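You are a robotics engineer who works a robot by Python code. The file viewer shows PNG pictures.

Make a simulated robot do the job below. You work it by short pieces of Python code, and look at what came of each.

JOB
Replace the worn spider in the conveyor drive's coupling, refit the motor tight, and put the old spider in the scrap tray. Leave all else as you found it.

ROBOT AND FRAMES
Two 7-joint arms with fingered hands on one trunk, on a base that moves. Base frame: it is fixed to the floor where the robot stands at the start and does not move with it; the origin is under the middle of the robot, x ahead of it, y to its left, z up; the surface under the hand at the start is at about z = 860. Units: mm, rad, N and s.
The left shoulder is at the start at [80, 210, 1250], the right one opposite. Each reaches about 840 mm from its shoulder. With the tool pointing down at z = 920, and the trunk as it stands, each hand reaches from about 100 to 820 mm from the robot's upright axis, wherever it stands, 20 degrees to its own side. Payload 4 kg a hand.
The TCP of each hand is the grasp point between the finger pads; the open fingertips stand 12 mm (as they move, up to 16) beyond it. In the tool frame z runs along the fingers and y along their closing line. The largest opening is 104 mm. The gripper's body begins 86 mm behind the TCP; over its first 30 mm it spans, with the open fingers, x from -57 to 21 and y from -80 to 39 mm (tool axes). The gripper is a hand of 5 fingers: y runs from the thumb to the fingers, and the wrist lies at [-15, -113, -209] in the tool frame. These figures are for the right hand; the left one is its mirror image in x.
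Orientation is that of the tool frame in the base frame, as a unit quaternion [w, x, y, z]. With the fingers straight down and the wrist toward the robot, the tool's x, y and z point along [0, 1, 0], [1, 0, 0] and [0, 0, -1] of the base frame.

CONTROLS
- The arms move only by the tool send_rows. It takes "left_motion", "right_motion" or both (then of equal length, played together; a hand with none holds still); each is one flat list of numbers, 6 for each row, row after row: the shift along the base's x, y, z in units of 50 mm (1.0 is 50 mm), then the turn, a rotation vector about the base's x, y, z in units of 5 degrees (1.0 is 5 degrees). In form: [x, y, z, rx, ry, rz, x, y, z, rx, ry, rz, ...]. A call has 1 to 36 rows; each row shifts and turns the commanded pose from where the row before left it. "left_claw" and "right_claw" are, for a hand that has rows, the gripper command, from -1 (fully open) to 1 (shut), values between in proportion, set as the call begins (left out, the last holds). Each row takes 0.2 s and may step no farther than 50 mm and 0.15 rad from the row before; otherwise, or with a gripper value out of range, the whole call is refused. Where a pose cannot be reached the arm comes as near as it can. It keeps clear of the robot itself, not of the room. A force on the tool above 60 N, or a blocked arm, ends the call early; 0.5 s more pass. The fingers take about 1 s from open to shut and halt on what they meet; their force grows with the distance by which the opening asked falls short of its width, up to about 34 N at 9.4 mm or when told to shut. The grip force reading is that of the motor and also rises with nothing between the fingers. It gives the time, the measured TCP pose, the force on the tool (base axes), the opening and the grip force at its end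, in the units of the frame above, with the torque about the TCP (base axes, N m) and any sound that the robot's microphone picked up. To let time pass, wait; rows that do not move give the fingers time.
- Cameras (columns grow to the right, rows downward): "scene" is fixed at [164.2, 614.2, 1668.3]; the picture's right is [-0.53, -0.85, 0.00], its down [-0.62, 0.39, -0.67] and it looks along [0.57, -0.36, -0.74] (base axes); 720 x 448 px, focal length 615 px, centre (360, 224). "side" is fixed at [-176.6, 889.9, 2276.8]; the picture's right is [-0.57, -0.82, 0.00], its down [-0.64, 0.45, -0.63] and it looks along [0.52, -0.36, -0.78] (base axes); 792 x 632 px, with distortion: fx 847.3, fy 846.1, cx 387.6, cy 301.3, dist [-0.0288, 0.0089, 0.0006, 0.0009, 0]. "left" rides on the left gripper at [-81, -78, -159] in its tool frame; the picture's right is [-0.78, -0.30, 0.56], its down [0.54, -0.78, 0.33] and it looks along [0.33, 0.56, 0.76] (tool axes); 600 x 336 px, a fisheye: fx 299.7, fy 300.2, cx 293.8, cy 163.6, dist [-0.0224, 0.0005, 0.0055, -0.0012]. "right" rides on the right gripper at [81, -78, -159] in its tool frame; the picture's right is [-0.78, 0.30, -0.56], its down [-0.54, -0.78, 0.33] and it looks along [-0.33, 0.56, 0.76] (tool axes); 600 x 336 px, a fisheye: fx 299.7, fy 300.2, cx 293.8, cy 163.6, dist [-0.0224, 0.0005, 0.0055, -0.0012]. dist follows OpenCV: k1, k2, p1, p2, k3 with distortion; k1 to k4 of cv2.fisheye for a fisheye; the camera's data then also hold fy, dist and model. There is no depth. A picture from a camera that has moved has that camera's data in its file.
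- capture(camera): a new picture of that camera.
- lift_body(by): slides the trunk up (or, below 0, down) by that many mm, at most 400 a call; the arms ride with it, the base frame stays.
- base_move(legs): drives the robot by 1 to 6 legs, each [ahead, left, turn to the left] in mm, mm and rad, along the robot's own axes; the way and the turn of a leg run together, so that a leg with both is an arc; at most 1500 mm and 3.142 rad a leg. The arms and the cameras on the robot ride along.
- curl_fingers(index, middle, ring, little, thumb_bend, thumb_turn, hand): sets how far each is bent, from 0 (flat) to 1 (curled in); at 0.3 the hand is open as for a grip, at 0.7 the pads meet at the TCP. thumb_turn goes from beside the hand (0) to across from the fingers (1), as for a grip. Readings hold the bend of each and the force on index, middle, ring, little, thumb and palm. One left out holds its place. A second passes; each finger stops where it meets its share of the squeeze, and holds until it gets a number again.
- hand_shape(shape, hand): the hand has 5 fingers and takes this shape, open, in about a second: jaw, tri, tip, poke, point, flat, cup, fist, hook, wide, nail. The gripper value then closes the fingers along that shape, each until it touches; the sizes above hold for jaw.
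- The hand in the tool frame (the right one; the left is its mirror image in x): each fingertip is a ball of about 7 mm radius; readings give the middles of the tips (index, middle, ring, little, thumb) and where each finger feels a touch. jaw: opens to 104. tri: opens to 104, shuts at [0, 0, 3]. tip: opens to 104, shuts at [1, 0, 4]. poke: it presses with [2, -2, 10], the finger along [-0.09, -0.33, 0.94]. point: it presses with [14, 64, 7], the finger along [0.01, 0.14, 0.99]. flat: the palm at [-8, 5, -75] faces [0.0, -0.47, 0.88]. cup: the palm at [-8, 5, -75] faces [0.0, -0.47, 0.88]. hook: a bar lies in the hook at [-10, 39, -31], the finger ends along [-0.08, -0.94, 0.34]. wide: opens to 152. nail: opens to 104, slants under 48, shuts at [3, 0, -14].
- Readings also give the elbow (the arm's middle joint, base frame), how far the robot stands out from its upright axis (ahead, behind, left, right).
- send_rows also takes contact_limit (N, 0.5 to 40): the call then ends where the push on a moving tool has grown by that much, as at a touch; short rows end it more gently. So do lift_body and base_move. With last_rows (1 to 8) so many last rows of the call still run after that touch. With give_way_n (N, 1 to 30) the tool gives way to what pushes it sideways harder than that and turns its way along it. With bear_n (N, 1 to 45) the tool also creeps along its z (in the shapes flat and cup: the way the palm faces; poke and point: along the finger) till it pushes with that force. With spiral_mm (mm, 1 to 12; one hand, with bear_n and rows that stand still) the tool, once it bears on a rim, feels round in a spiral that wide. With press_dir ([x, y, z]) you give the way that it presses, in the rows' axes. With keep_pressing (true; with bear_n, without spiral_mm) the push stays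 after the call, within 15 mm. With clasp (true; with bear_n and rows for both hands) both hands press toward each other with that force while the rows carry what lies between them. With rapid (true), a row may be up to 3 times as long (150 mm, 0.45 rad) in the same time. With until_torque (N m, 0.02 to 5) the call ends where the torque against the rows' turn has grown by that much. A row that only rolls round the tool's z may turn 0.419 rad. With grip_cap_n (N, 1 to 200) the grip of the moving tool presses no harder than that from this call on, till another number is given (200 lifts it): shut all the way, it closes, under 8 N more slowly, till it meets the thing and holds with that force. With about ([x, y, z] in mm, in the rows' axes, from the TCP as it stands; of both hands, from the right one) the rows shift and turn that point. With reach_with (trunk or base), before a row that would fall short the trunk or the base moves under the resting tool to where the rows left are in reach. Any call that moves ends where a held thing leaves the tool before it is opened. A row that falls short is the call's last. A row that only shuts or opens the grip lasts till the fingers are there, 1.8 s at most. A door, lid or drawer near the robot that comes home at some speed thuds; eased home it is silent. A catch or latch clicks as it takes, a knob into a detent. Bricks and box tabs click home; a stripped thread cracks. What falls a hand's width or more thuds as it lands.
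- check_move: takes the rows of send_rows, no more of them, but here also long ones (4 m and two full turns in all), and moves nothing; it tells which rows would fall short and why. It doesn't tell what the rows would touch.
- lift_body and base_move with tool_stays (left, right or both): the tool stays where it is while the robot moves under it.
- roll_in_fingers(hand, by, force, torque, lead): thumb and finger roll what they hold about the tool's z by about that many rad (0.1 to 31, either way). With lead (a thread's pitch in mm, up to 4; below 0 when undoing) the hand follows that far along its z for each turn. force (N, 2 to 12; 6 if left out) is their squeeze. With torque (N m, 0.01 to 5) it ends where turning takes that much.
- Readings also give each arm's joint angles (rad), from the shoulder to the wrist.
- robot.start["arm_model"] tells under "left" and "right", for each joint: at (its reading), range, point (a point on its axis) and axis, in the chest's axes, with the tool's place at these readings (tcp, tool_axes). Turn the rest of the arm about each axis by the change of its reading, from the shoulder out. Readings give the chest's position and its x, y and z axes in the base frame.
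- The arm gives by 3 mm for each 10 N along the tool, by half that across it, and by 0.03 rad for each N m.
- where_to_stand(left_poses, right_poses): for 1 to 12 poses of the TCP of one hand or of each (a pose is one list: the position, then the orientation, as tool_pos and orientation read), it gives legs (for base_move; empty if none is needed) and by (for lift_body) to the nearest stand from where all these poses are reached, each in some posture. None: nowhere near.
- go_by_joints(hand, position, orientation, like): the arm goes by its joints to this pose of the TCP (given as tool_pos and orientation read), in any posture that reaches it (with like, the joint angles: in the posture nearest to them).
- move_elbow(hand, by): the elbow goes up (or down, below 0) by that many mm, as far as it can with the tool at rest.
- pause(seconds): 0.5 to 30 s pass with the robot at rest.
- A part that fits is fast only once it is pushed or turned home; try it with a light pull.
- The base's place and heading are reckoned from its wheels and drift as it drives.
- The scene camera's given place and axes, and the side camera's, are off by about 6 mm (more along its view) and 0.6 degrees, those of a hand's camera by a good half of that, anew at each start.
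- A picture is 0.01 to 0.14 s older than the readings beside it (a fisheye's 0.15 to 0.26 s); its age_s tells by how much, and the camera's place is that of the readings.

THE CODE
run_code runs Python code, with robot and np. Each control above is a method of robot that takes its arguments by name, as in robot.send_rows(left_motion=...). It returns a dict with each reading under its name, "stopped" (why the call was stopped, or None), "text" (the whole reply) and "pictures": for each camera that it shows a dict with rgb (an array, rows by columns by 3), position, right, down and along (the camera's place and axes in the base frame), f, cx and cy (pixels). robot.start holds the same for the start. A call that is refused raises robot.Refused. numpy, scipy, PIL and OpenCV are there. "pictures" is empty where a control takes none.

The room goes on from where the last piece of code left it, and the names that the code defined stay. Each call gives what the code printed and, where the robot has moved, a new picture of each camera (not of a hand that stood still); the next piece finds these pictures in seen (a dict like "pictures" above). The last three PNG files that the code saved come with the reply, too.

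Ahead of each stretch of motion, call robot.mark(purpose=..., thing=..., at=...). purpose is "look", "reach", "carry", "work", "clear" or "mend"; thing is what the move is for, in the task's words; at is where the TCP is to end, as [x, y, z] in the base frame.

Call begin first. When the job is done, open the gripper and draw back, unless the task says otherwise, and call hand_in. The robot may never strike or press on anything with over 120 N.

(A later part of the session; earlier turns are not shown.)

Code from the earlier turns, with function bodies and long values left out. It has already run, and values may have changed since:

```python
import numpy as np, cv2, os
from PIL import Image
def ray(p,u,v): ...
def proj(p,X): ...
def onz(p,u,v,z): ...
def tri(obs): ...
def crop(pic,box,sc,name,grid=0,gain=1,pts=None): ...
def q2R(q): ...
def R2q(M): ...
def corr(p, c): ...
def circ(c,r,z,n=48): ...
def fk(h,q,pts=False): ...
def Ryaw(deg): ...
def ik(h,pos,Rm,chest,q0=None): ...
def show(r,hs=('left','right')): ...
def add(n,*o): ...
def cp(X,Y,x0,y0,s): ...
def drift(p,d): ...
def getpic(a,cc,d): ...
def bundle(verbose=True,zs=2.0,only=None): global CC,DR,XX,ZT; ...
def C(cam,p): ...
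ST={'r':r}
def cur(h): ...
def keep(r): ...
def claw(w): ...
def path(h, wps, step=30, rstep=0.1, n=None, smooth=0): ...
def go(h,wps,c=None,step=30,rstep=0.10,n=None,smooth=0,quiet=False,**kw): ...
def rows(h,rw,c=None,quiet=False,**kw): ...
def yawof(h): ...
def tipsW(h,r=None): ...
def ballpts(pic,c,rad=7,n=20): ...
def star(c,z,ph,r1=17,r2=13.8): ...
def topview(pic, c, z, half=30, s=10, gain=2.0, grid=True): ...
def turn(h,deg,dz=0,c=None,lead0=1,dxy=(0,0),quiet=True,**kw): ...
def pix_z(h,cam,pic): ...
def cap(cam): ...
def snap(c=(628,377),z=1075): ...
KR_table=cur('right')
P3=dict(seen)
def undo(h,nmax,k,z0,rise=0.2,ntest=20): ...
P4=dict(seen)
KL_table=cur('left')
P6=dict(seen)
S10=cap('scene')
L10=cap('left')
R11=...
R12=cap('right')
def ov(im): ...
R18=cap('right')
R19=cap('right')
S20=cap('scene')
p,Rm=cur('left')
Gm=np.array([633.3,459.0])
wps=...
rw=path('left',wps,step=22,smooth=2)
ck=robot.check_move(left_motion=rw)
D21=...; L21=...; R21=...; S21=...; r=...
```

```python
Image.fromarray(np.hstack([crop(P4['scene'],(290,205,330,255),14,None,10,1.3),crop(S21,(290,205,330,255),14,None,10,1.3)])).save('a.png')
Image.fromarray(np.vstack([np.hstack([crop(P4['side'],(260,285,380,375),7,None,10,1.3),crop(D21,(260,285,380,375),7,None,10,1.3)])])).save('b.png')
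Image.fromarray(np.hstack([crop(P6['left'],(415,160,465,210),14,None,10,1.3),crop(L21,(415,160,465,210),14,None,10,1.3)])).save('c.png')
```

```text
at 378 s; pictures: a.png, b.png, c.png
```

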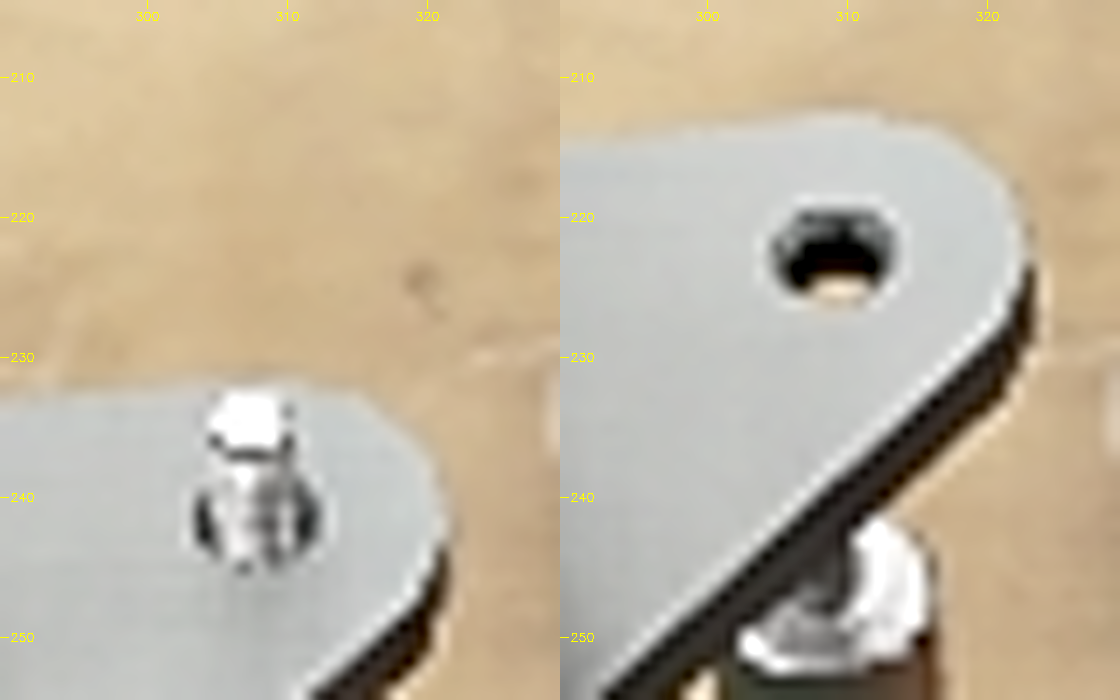

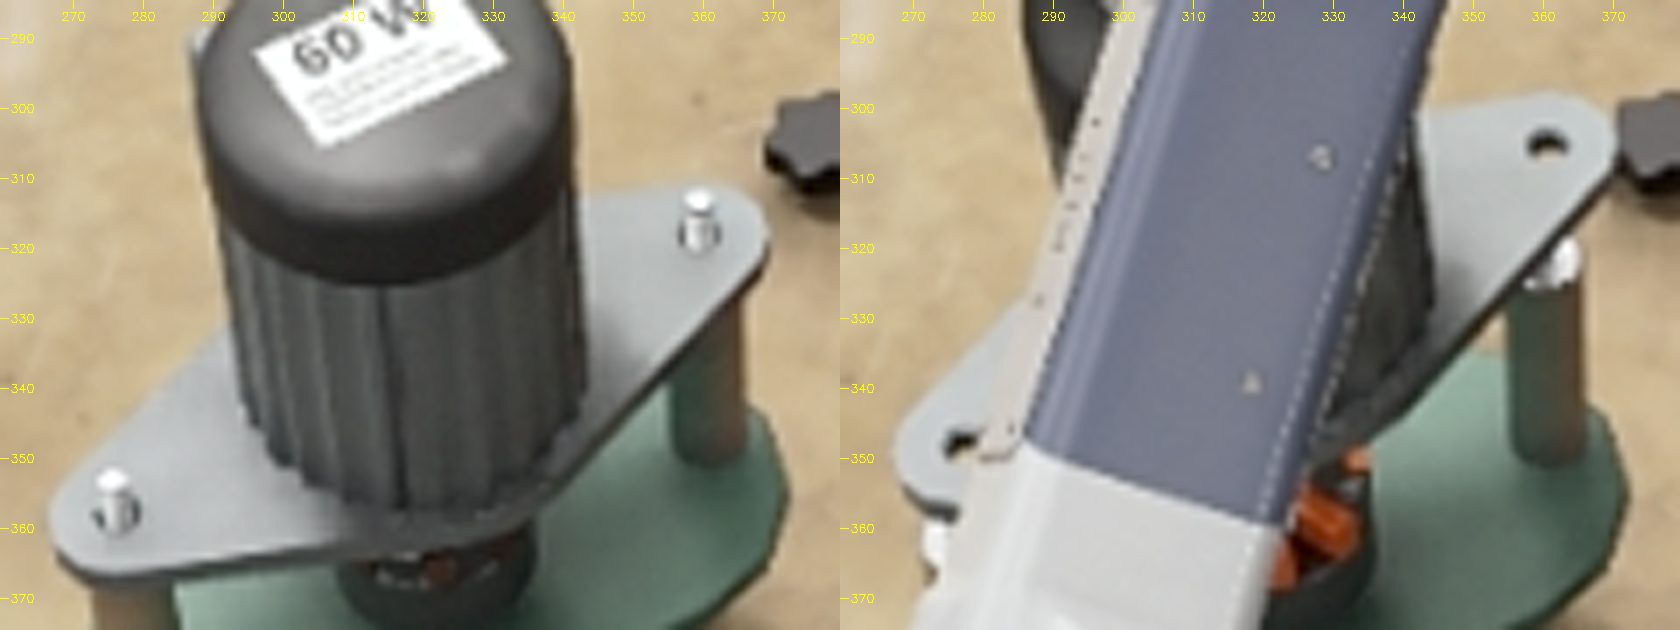

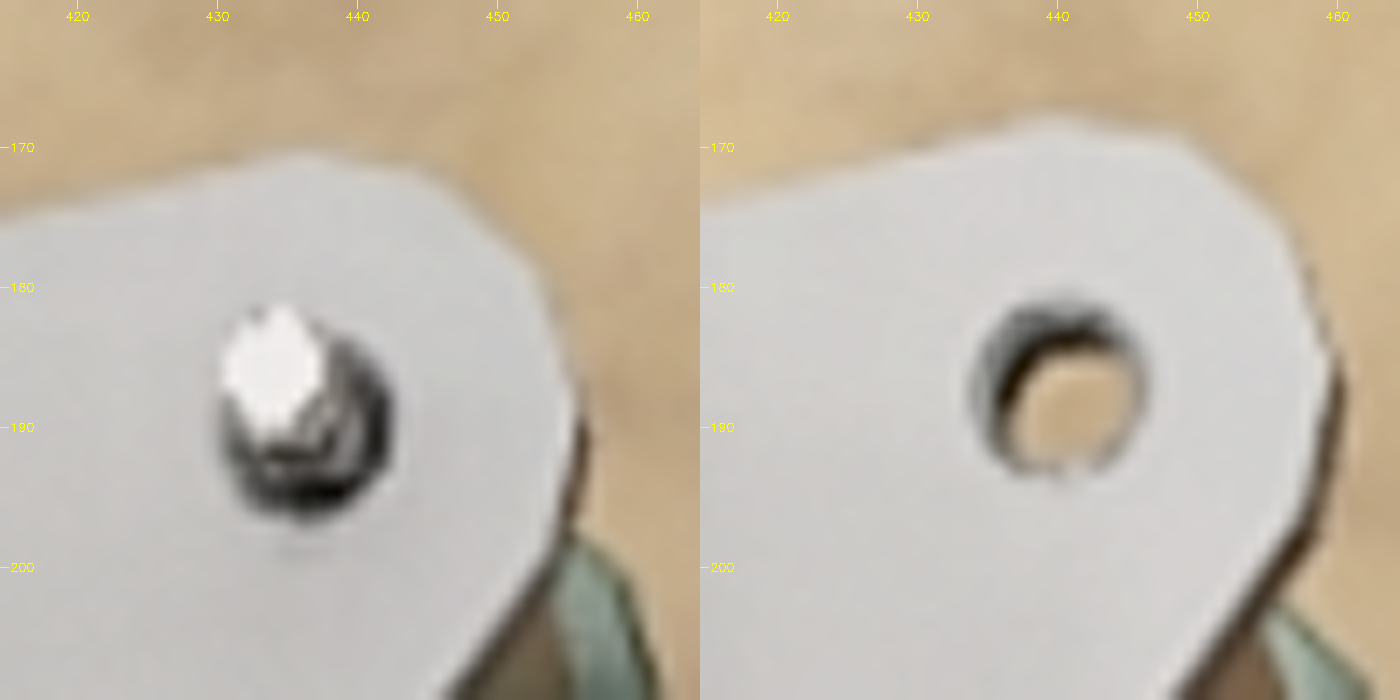

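```python
Sx=C('scene',S21);Dx=C('side',D21)
ref=tri([(Sx,*cp(257,517,290,205,14)),(Dx,*cp(699,232,260,285,7)),(C('left',P6['left']),*cp(306,425,415,160,14)),(C('right',P3['right']),*cp(251,155,30,70,4))])
now=tri([(Sx,*cp(835-560,253,290,205,14)),(Dx,*cp(1547-840,143,260,285,7)),(C('left',L21),*cp(1058-700,388,415,160,14)),(C('right',R21),*cp(539,493,0,20,6))])
print(ref,now,now[0]-ref[0])
ref2=tri([(Sx,*cp(257,517,290,205,14)),(C('left',P6['left']),*cp(306,425,415,160,14))])
now2=tri([(Sx,*cp(835-560,253,290,205,14)),(C('left',L21),*cp(1058-700,388,415,160,14))])
print(ref2,now2,now2[0]-ref2[0])
z0=ref[0][2]
for dz in (30,32,34,36):
    print(dz,'R sc',(onz(Sx,*cp(835-560,253,290,205,14),z0+dz)-onz(Sx,*cp(257,517,290,205,14),z0)).round(1),
      'R lf',(onz(C('left',L21),*cp(1058-700,388,415,160,14),z0+dz)-onz(C('left',P6['left']),*cp(306,425,415,160,14),z0)).round(1),
      'R rt',(onz(C('right',R21),*cp(539,493,0,20,6),z0+dz)-onz(C('right',P3['right']),*cp(251,155,30,70,4),z0)).round(1),
      'L sd',(onz(Dx,*cp(963-840,443,260,285,7),z0+dz)-onz(Dx,*cp(116,512,260,285,7),z0)).round(1))
```

```text
(array([ 627. ,  377.8, 1054.4]), [[0.1, 0.2], [0.3, 0.0], [-0.9, -1.1], [-1.0, 0.4]]) (array([ 630.3,  373.1, 1084.9]), [[-0.4, 0.4], [-0.2, 0.0], [0.5, -2.5], [-3.0, 0.9]]) [ 3.3 -4.7 30.5]
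(array([ 625.4,  378.2, 1056.5]), [[0.4, 0.1], [-0.6, -0.0]]) (array([ 627. ,  374.7, 1089.8]), [[-0.3, -0.0], [0.5, 0.0]]) [ 1.6 -3.5 33.3]
30 R sc [ 3.7 -5.6 30. ] R lf [ 3.2 -2.9 30. ] R rt [ 4.4 -4.9 30. ] L sd [-2.9 -3.8 30. ]
32 R sc [ 2.1 -4.8 32. ] R lf [ 2.6 -2.8 32. ] R rt [ 3.7 -5.8 32. ] L sd [-4.3 -3.3 32. ]
34 R sc [ 0.5 -4.  34. ] R lf [ 2.  -2.8 34. ] R rt [ 3.1 -6.8 34. ] L sd [-5.6 -2.7 34. ]
36 R sc [-1.1 -3.2 36. ] R lf [ 1.4 -2.7 36. ] R rt [ 2.4 -7.7 36. ] L sd [-7.  -2.1 36. ]
at 378 s; pictures: none, as the robot has not moved
```

```python
r=rows('left',[[0.2/50,0.5/50,-2/50,0.75/5,0,-0.65/5]]*2); print(yawof('left'))
L22=cap('left');S22=cap('scene');R22=cap('right');D22=cap('side')
Image.fromarray(np.hstack([crop(S22,(290,205,330,255),14,None,10,1.3),crop(L22,(415,160,465,210),14,None,10,1.3)])).save('a.png')
crop(D22,(260,285,380,375),9,'b.png',10,1.3)
crop(R22,(0,20,150,190),6,'c.png',20,1.7)
```

```text
stopped: None clock 378.2
left pos [634.1, 459.3, 1189.0] q [-0.009, 0.74, 0.672, 0.012] F [0.1, 0.5, -25.4] T [-0.06, 0.15, 0.03] w 88.4 g 34.2 ff [19.2, 9.8, 4.1, 0.0, 31.7, 0.0]
[ 1.7  -0.24 -5.51]
at 378 s; pictures: scene, left, side, a.png, b.png, c.png
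```

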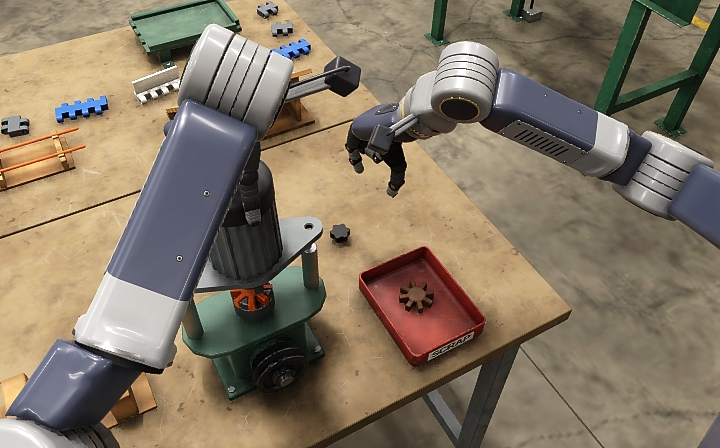

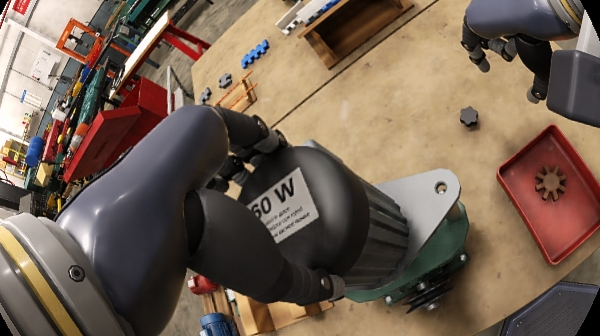

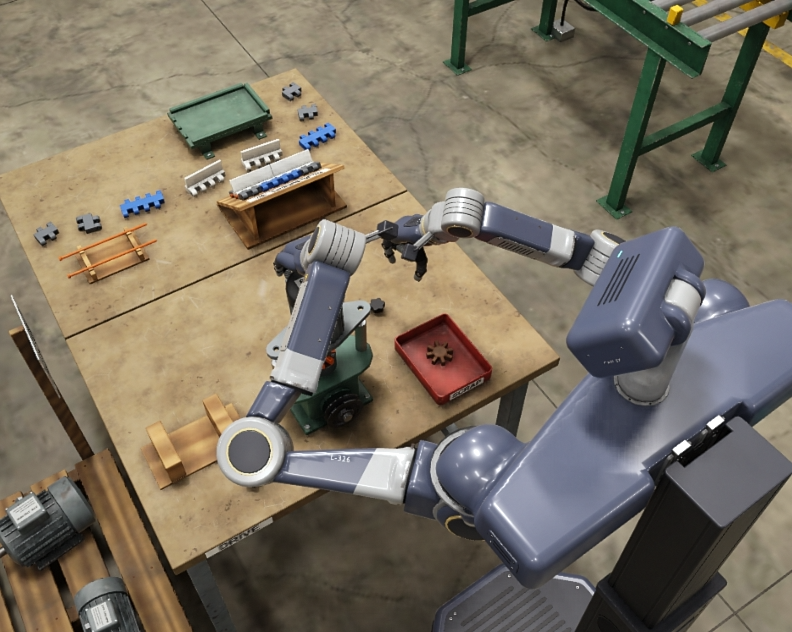

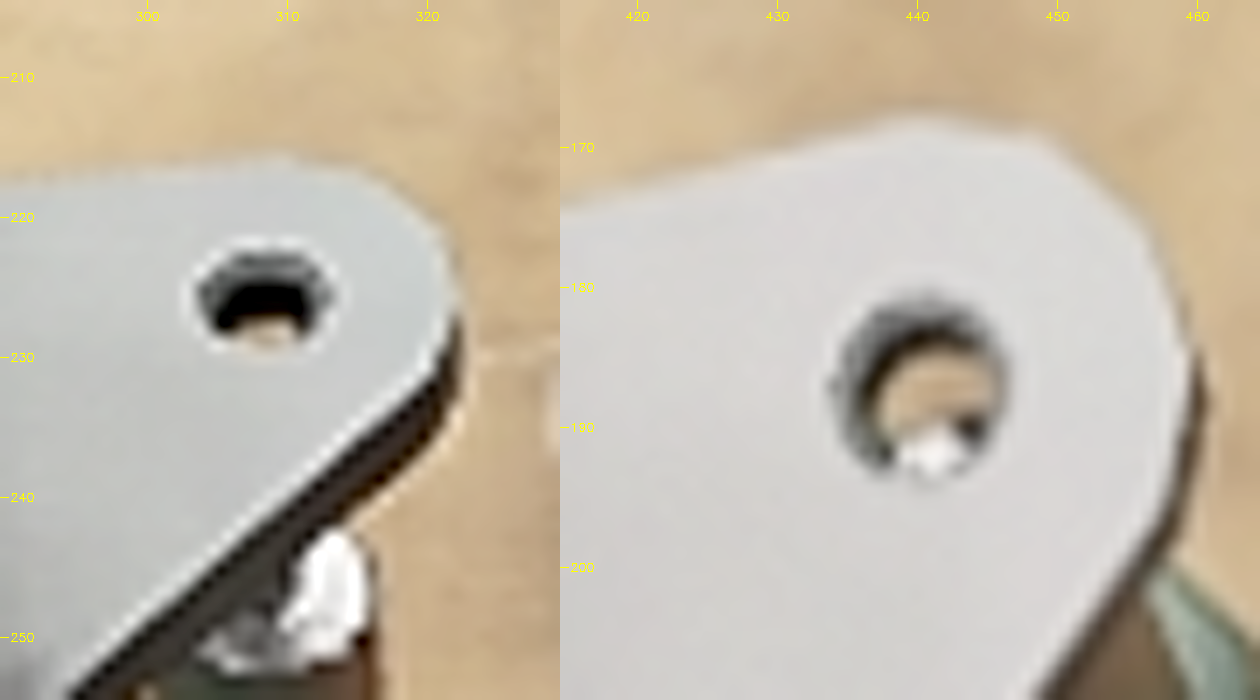

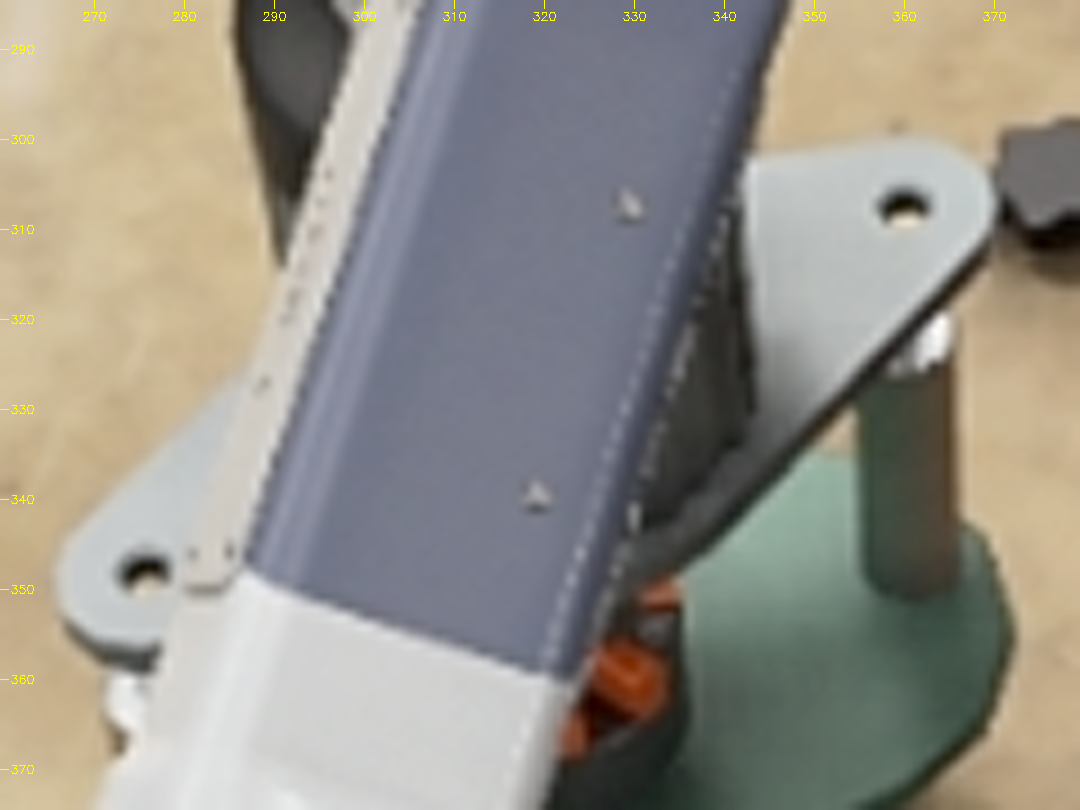

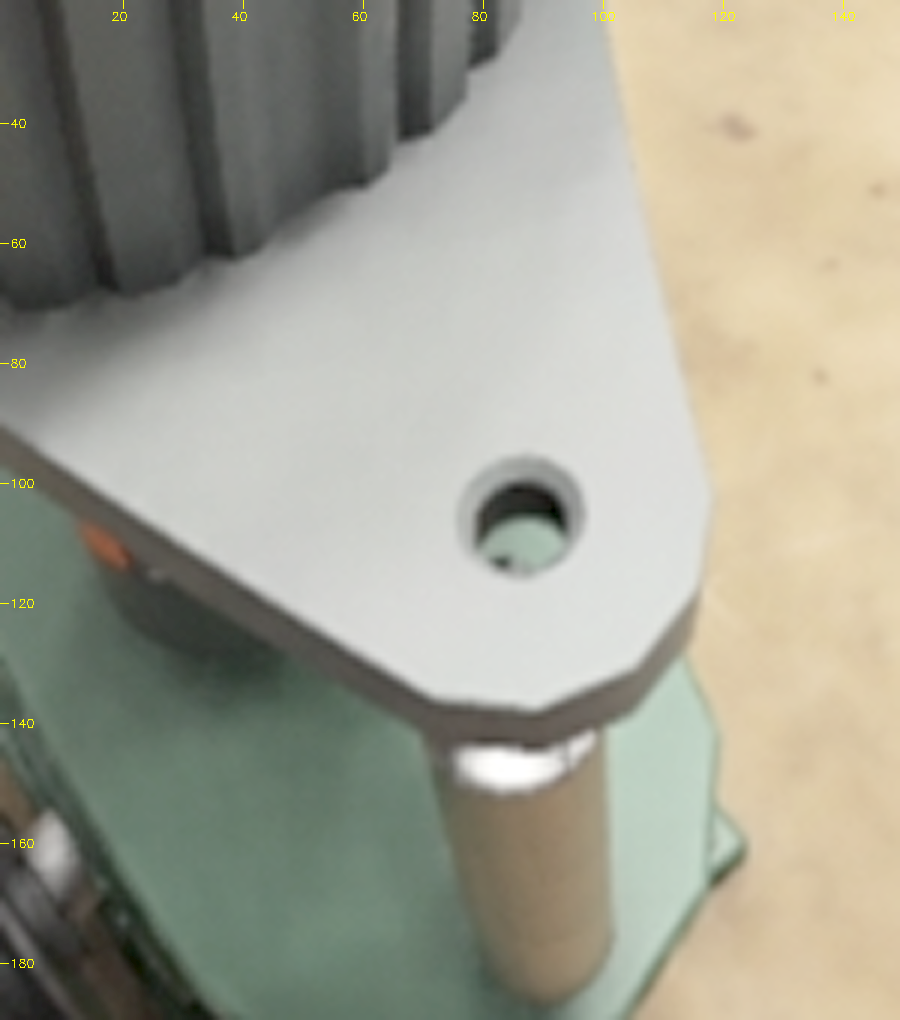

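```python
for dz in (24,26,28,30):
    print(dz,'R sc',(onz(Sx,*cp(265,297,290,205,14),z0+dz)-onz(Sx,*cp(257,517,290,205,14),z0)).round(1),
      'R lf',(onz(C('left',L22),*cp(920-560,387,415,160,14),z0+dz)-onz(C('left',P6['left']),*cp(306,425,415,160,14),z0)).round(1),
      'R rt',(onz(C('right',R22),*cp(521,515,0,20,6),z0+dz)-onz(C('right',P3['right']),*cp(251,155,30,70,4),z0)).round(1),
      'R sd',(onz(Dx,*cp(904,207,260,285,9),z0+dz)-onz(Dx,*cp(699,232,260,285,7),z0)).round(1),
      'L sd',(onz(Dx,*cp(146,572,260,285,9),z0+dz)-onz(Dx,*cp(116,512,260,285,7),z0)).round(1))
print('stud in this right view',onz(C('right',R22),85,118,z0+13).round(1),onz(C('right',P3['right']),*cp(252,106,30,70,4),z0+13).round(1),onz(C('right',P3['right']),*cp(251,155,30,70,4),z0).round(1))
```

```text
24 R sc [ 4.3 -4.6 24. ] R lf [ 3.  -0.6 24. ] R rt [ 3.9 -2.8 24. ] R sd [ 2.9 -4.  24. ] L sd [ 2.  -3.3 24. ]
26 R sc [ 2.7 -3.8 26. ] R lf [ 2.4 -0.6 26. ] R rt [ 3.2 -3.7 26. ] R sd [ 1.5 -3.1 26. ] L sd [ 0.6 -2.8 26. ]
28 R sc [ 1.1 -3.  28. ] R lf [ 1.8 -0.5 28. ] R rt [ 2.6 -4.6 28. ] R sd [ 0.2 -2.3 28. ] L sd [-0.7 -2.2 28. ]
30 R sc [-0.5 -2.2 30. ] R lf [ 1.2 -0.5 30. ] R rt [ 2.  -5.6 30. ] R sd [-1.1 -1.4 30. ] L sd [-2.1 -1.6 30. ]
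stud in this right view [ 629.5  374.3 1067.4] [ 628.   377.9 1067.4] [ 627.6  377.6 1054.4]
at 378 s; pictures: none, as the robot has not moved
```

```python
robot.mark(purpose='work',thing='motor',at=[633,461,1159])
r=rows('left',[[-0.2/50,2.0/50,-1/50,0,0,0]]+[[0,0,-2/50,0,0,0]]*18,contact_limit=9); print(yawof('left'))
L23=cap('left');S23=cap('scene');R23=cap('right');D23=cap('side')
Image.fromarray(np.hstack([crop(P6['scene'],(200,210,340,340),6,None,20,1.7),crop(S23,(200,210,340,340),6,None,20,1.7)])).save('a.png')
crop(D23,(260,285,380,385),9,'b.png',10,1.3)
crop(R23,(0,20,150,190),6,'c.png',20,1.7)
```

```text
stopped: stopped in row 18 (left hand): the force on the tool changed by as much as was asked; the commanded pose now lies on the row's line, as far along as the tool got clock 382.3
left pos [633.9, 460.8, 1162.7] q [-0.01, 0.74, 0.672, 0.012] F [-0.6, -1.4, -20.6] T [0.03, 0.08, 0.03] w 88.3 g 33.7 ff [19.8, 9.2, 3.7, 0.0, 31.9, 0.0]
[ 1.78 -0.16 -5.51]
at 382 s; pictures: scene, left, side, a.png, b.png, c.png
```

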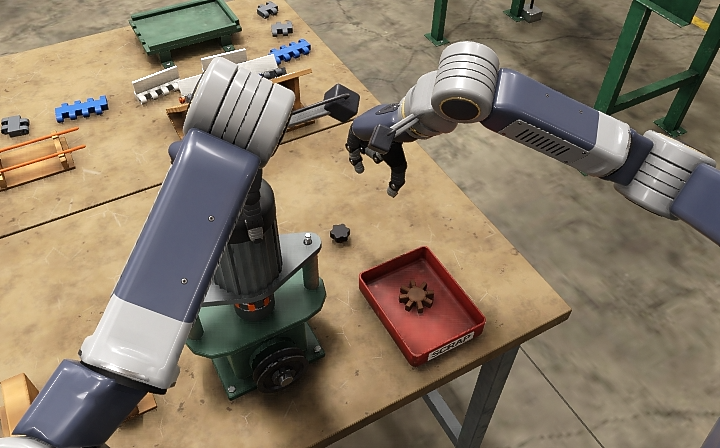

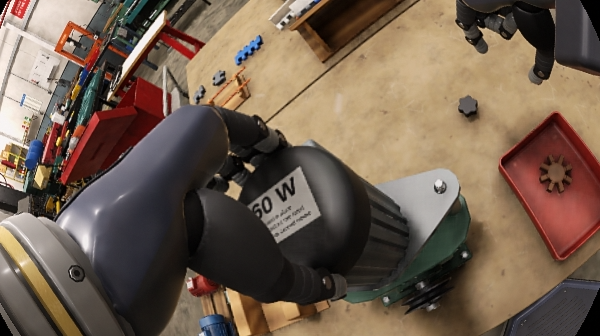

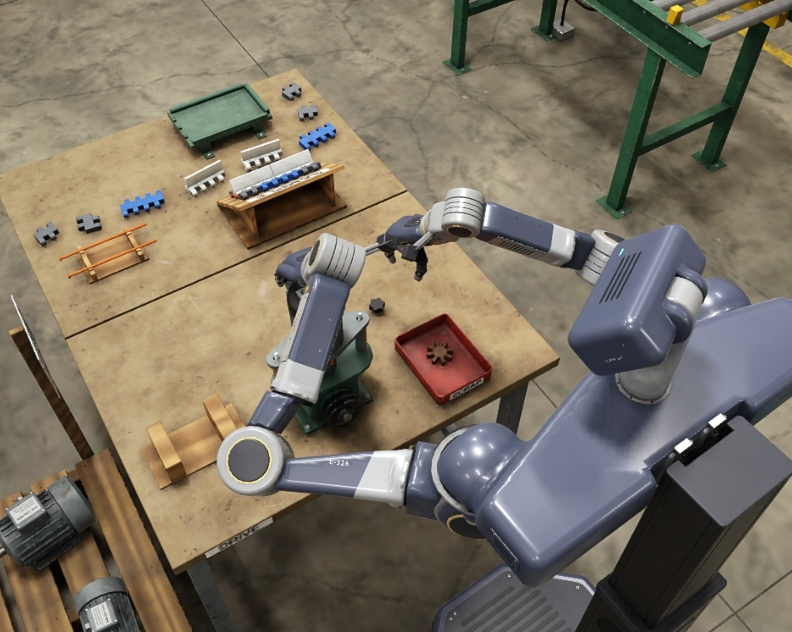

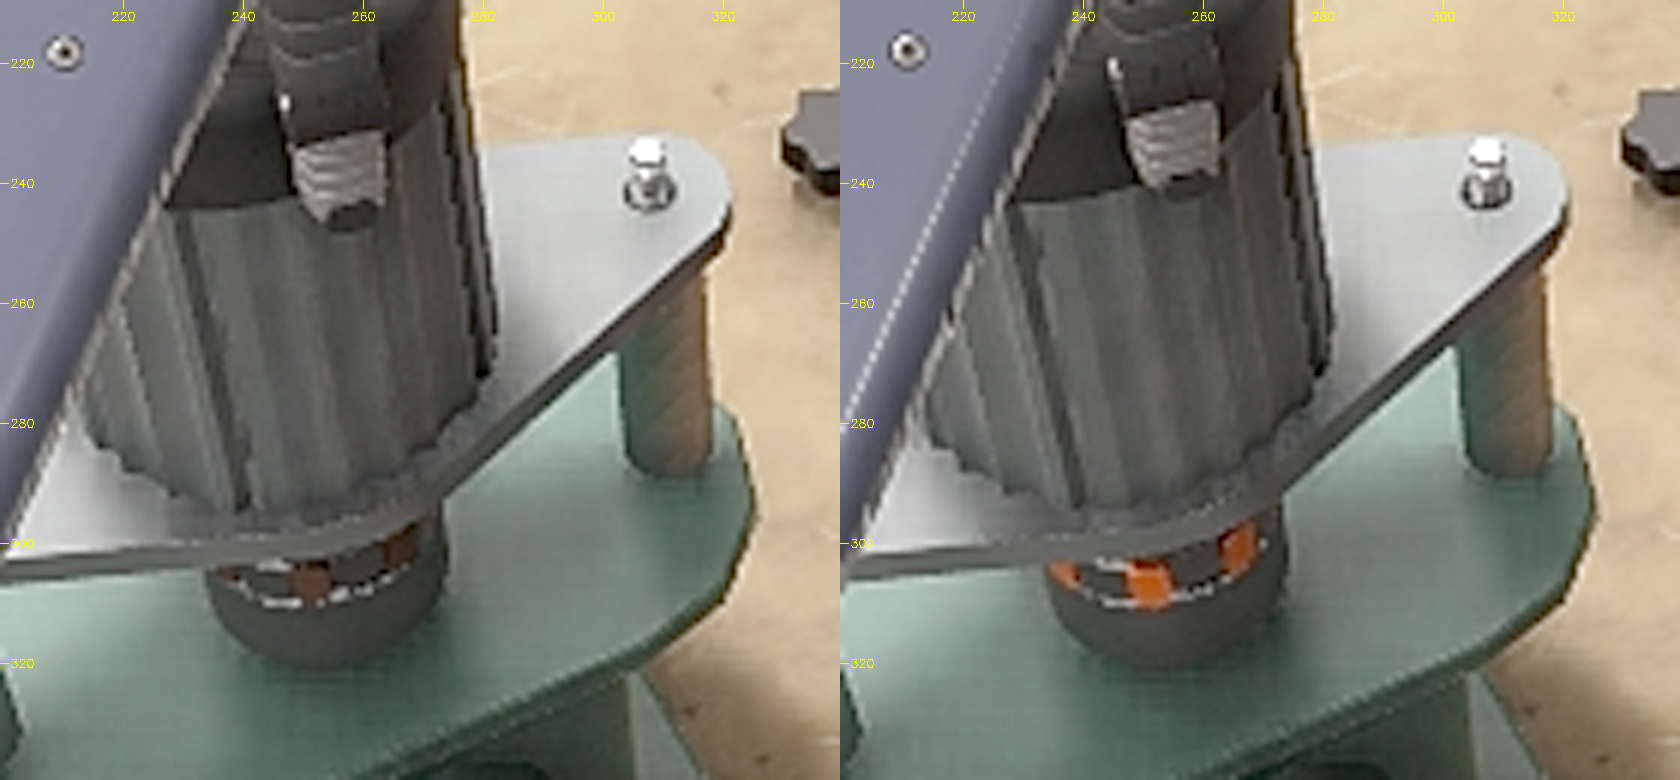

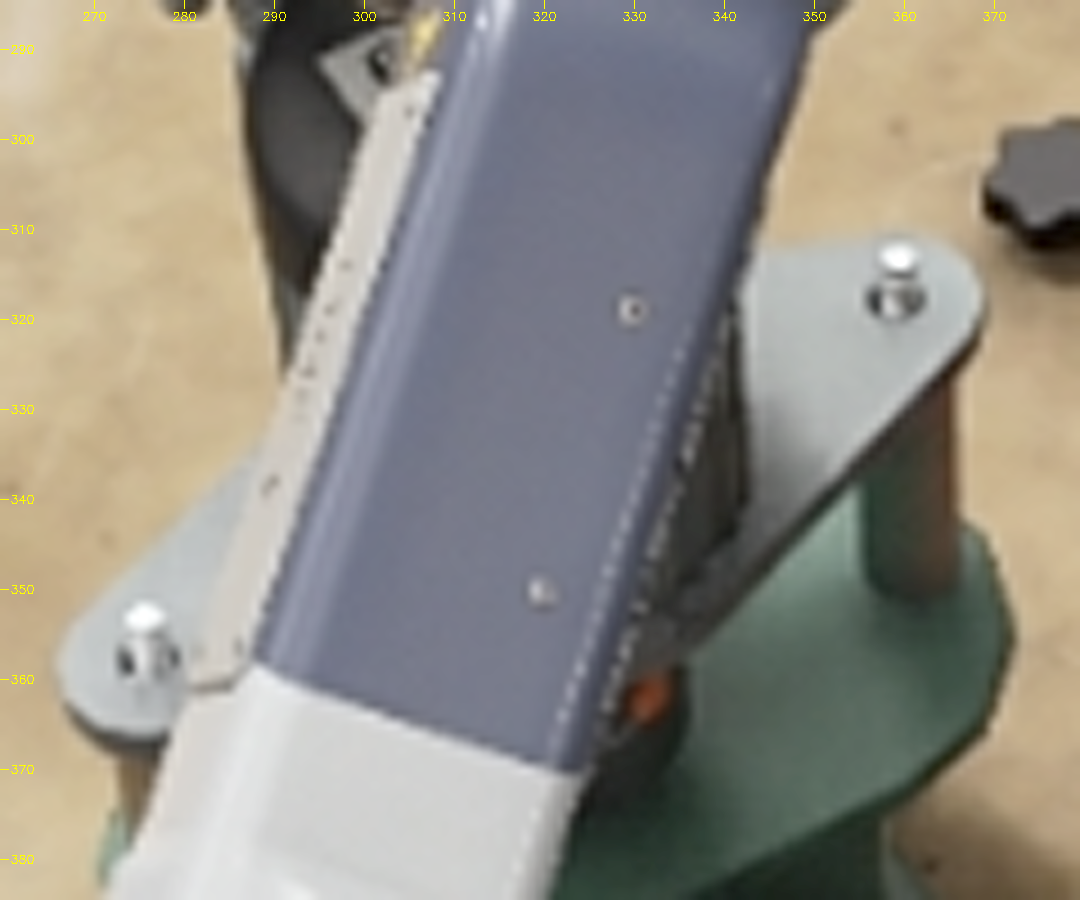

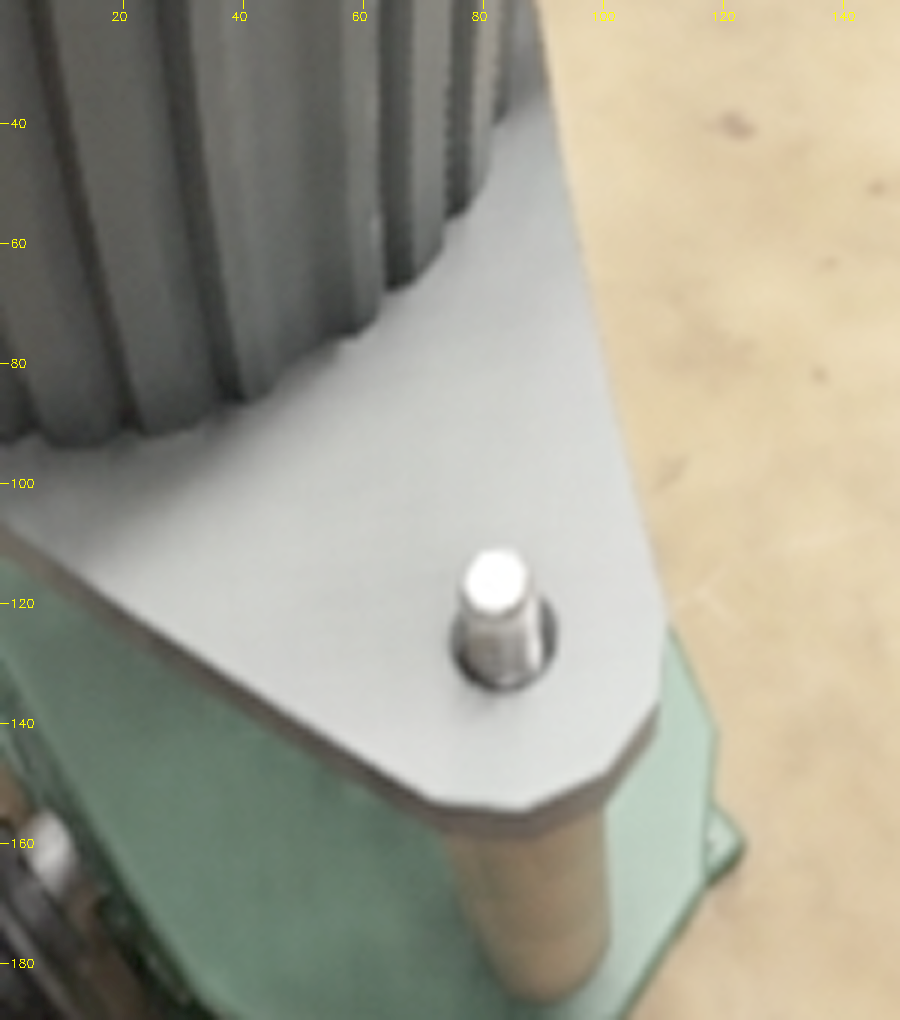

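```python
r=rows('left',[[0,-0.4/50,-2.5/50,0,0,0]]+[[0,0,-2.5/50,0,0,0]]*3+[[0]*6]*2); print(r['left_mean force'])
robot.mark(purpose='clear',thing='motor',at=[633,461,1215])
r=rows('left',[[0]*6],c=-1); print(r['left_fingertips'])
p,Rm=cur('left')
r=go('left',[([633.5,460.5,1185],Ryaw(-4.5)),([632,466,1218],Ryaw(-3.6))],step=14)
S24=cap('scene')
Image.fromarray(np.hstack([crop(P4['scene'],(200,170,340,340),5,None,20,1.7),crop(S24,(200,170,340,340),5,None,20,1.7)])).save('a.png')
R24=cap('right')
print(KR_table[0],KL_table[0])
Image.fromarray(np.hstack([topview(C('right',R24),KR_table[0][:2],882,30,8,1.5),topview(C('scene',S24),KR_table[0][:2],882,30,8,1.5),topview(C('left',L10),KL_table[0][:2],882,30,8,1.5)])).save('b.png')
```

```text
stopped: None clock 383.7
left pos [632.5, 459.6, 1162.8] q [-0.005, 0.74, 0.672, 0.016] F [-0.7, 0.9, 3.0] T [0.04, -0.1, 0.07] w 88.3 g 33.9 ff [18.3, 9.9, 3.7, 0.0, 32.0, 0.1]
[-0.66, 0.51, 1.28]
stopped: None clock 387.2
left pos [632.3, 460.0, 1162.3] q [-0.007, 0.739, 0.673, 0.013] F [0.2, 0.0, -0.3] T [-0.02, 0.01, 0.02] w 101.6 g 0.1 ff [0.1, 0.1, 0.1, 0.0, 0.0, 0.0]
[[-6.4, 59.1, 3.0], [12.0, 59.2, 4.1], [27.0, 59.0, 0.1], [43.0, 56.7, -19.5], [0.4, -59.5, 2.0]]
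stopped: None clock 388.8
left pos [635.0, 467.9, 1205.5] q [-0.001, 0.73, 0.684, -0.002] F [-0.4, -0.1, -1.2] T [0.0, 0.0, -0.02] w 101.6 g 0.1 ff [0.1, 0.0, 0.1, 0.0, 0.0, 0.0]
[753.5 256.3 878.7] [553.3 671.5 880.1]
at 389 s; pictures: scene, left, side, a.png, b.png
```

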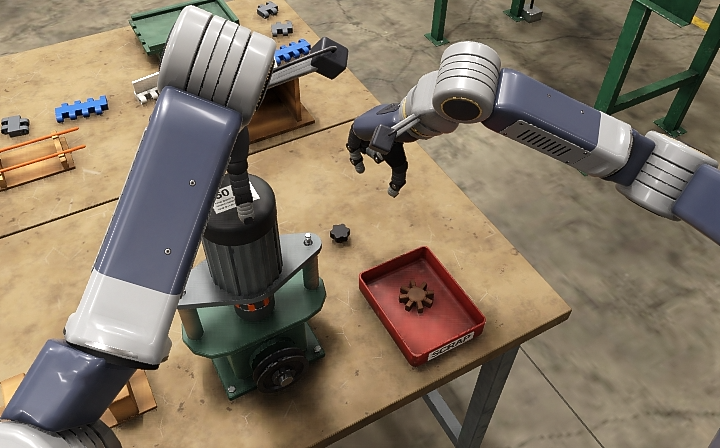

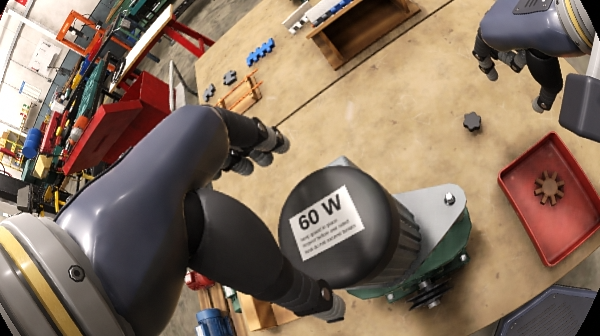

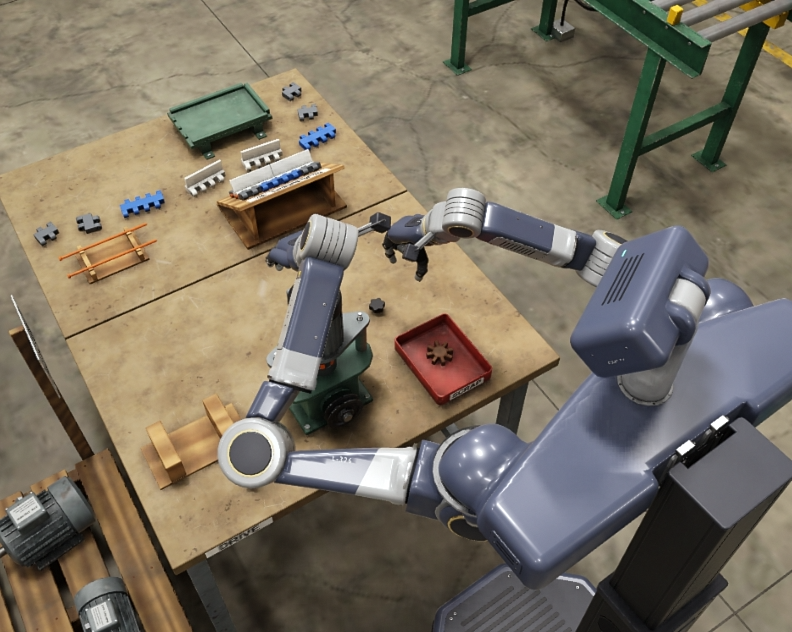

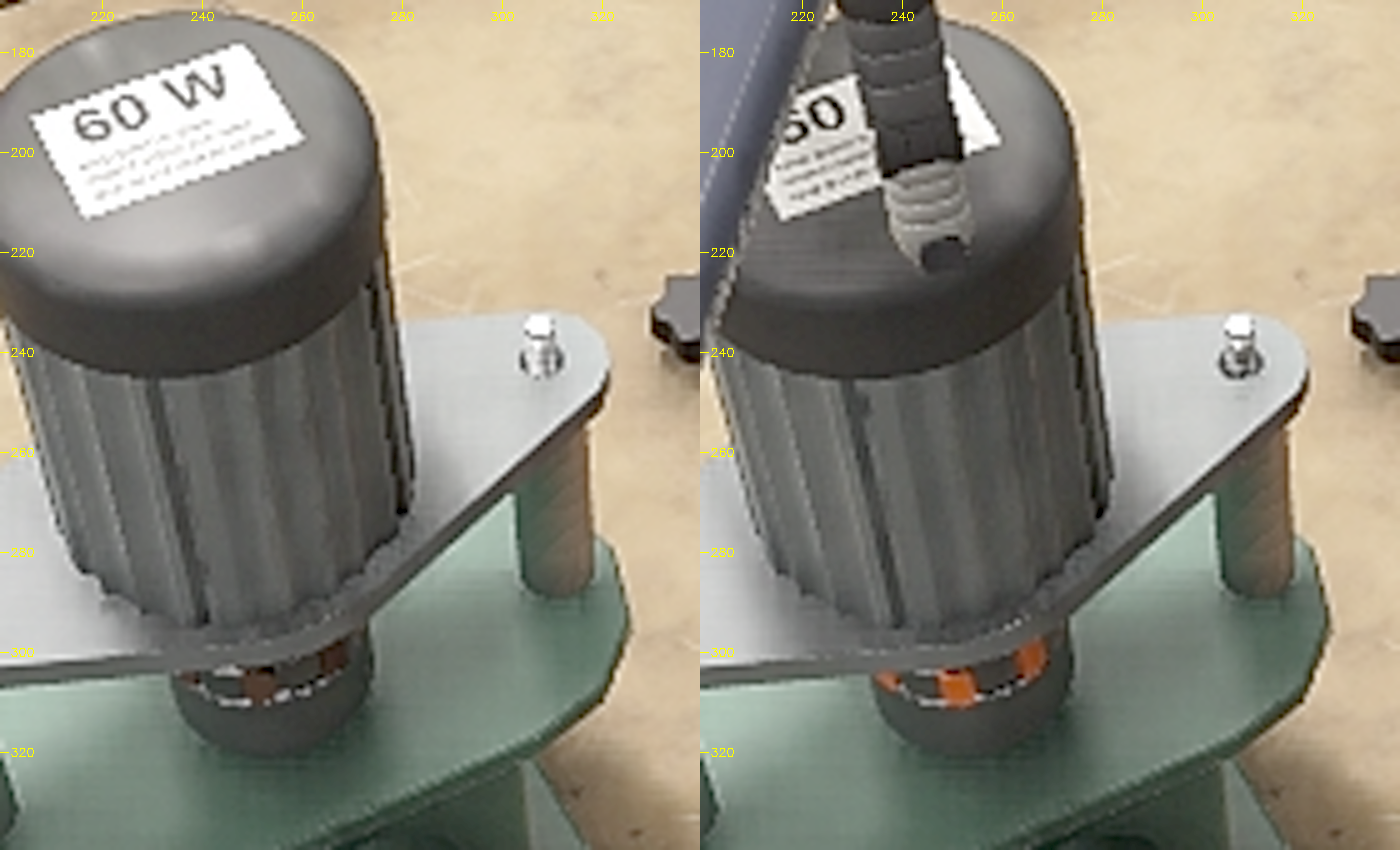

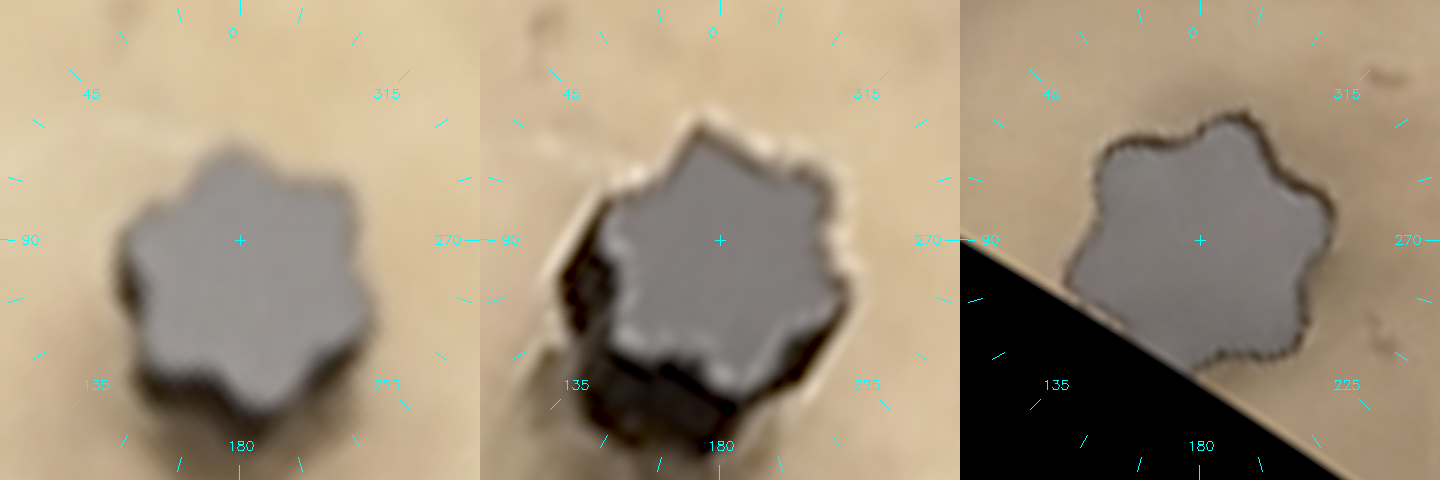

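```python
robot.mark(purpose='reach',thing='both star knobs of the motor',at=[752,256,879])
r=keep(robot.hand_shape(shape='tip',hand='left'))
tR=np.array([752.0,256.5]); tL=np.array([552.8,671.8])
p,Rm=cur('left')
wl=[([622,510,1222],None),([590,600,1205],None),([560,660,1090],Ryaw(-3)),([*tL,1000],None),([*tL,903],None)]
wr=[([730,252,1000],Ryaw(22)),([*tR,950],Ryaw(26.6)),([*tR,902],None)]
n=16
a=path('left',wl,n=n,smooth=1);b=path('right',wr,n=n,smooth=1)
ck=robot.check_move(left_motion=a,right_motion=b);print(ck['text'][:80])
if ck['text'].startswith('every row'):
    r=keep(robot.send_rows(left_motion=a,right_motion=b,left_claw=claw(50),right_claw=claw(50)));show(r)
    Ra=cap('right');La=cap('left')
    Image.fromarray(np.hstack([topview(C('right',Ra),tR,882,30,10,1.5),topview(C('left',La),tL,882,30,10,1.5)])).save('a.png')
```

```text
every row is in reach
left fingertips at the last pose, as now bent (base frame)
stopped: None clock 393.5
left pos [552.1, 671.6, 904.0] q [0.0, 0.724, 0.69, 0.002] F [0.1, -0.4, -0.7] T [-0.02, -0.01, -0.03] w 48.9 g 0.2 ff [0.1, 0.0, 0.1, 0.0, 0.0, 0.0]
right pos [752.0, 257.1, 902.8] q [-0.001, 0.527, 0.85, -0.002] F [0.7, -0.4, -0.5] T [0.03, 0.02, -0.03] w 49.1 g 0.0 ff [0.0, 0.0, 0.0, 0.1, 0.0, 0.1]
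at 393 s; pictures: scene, right, left, side, a.png
```

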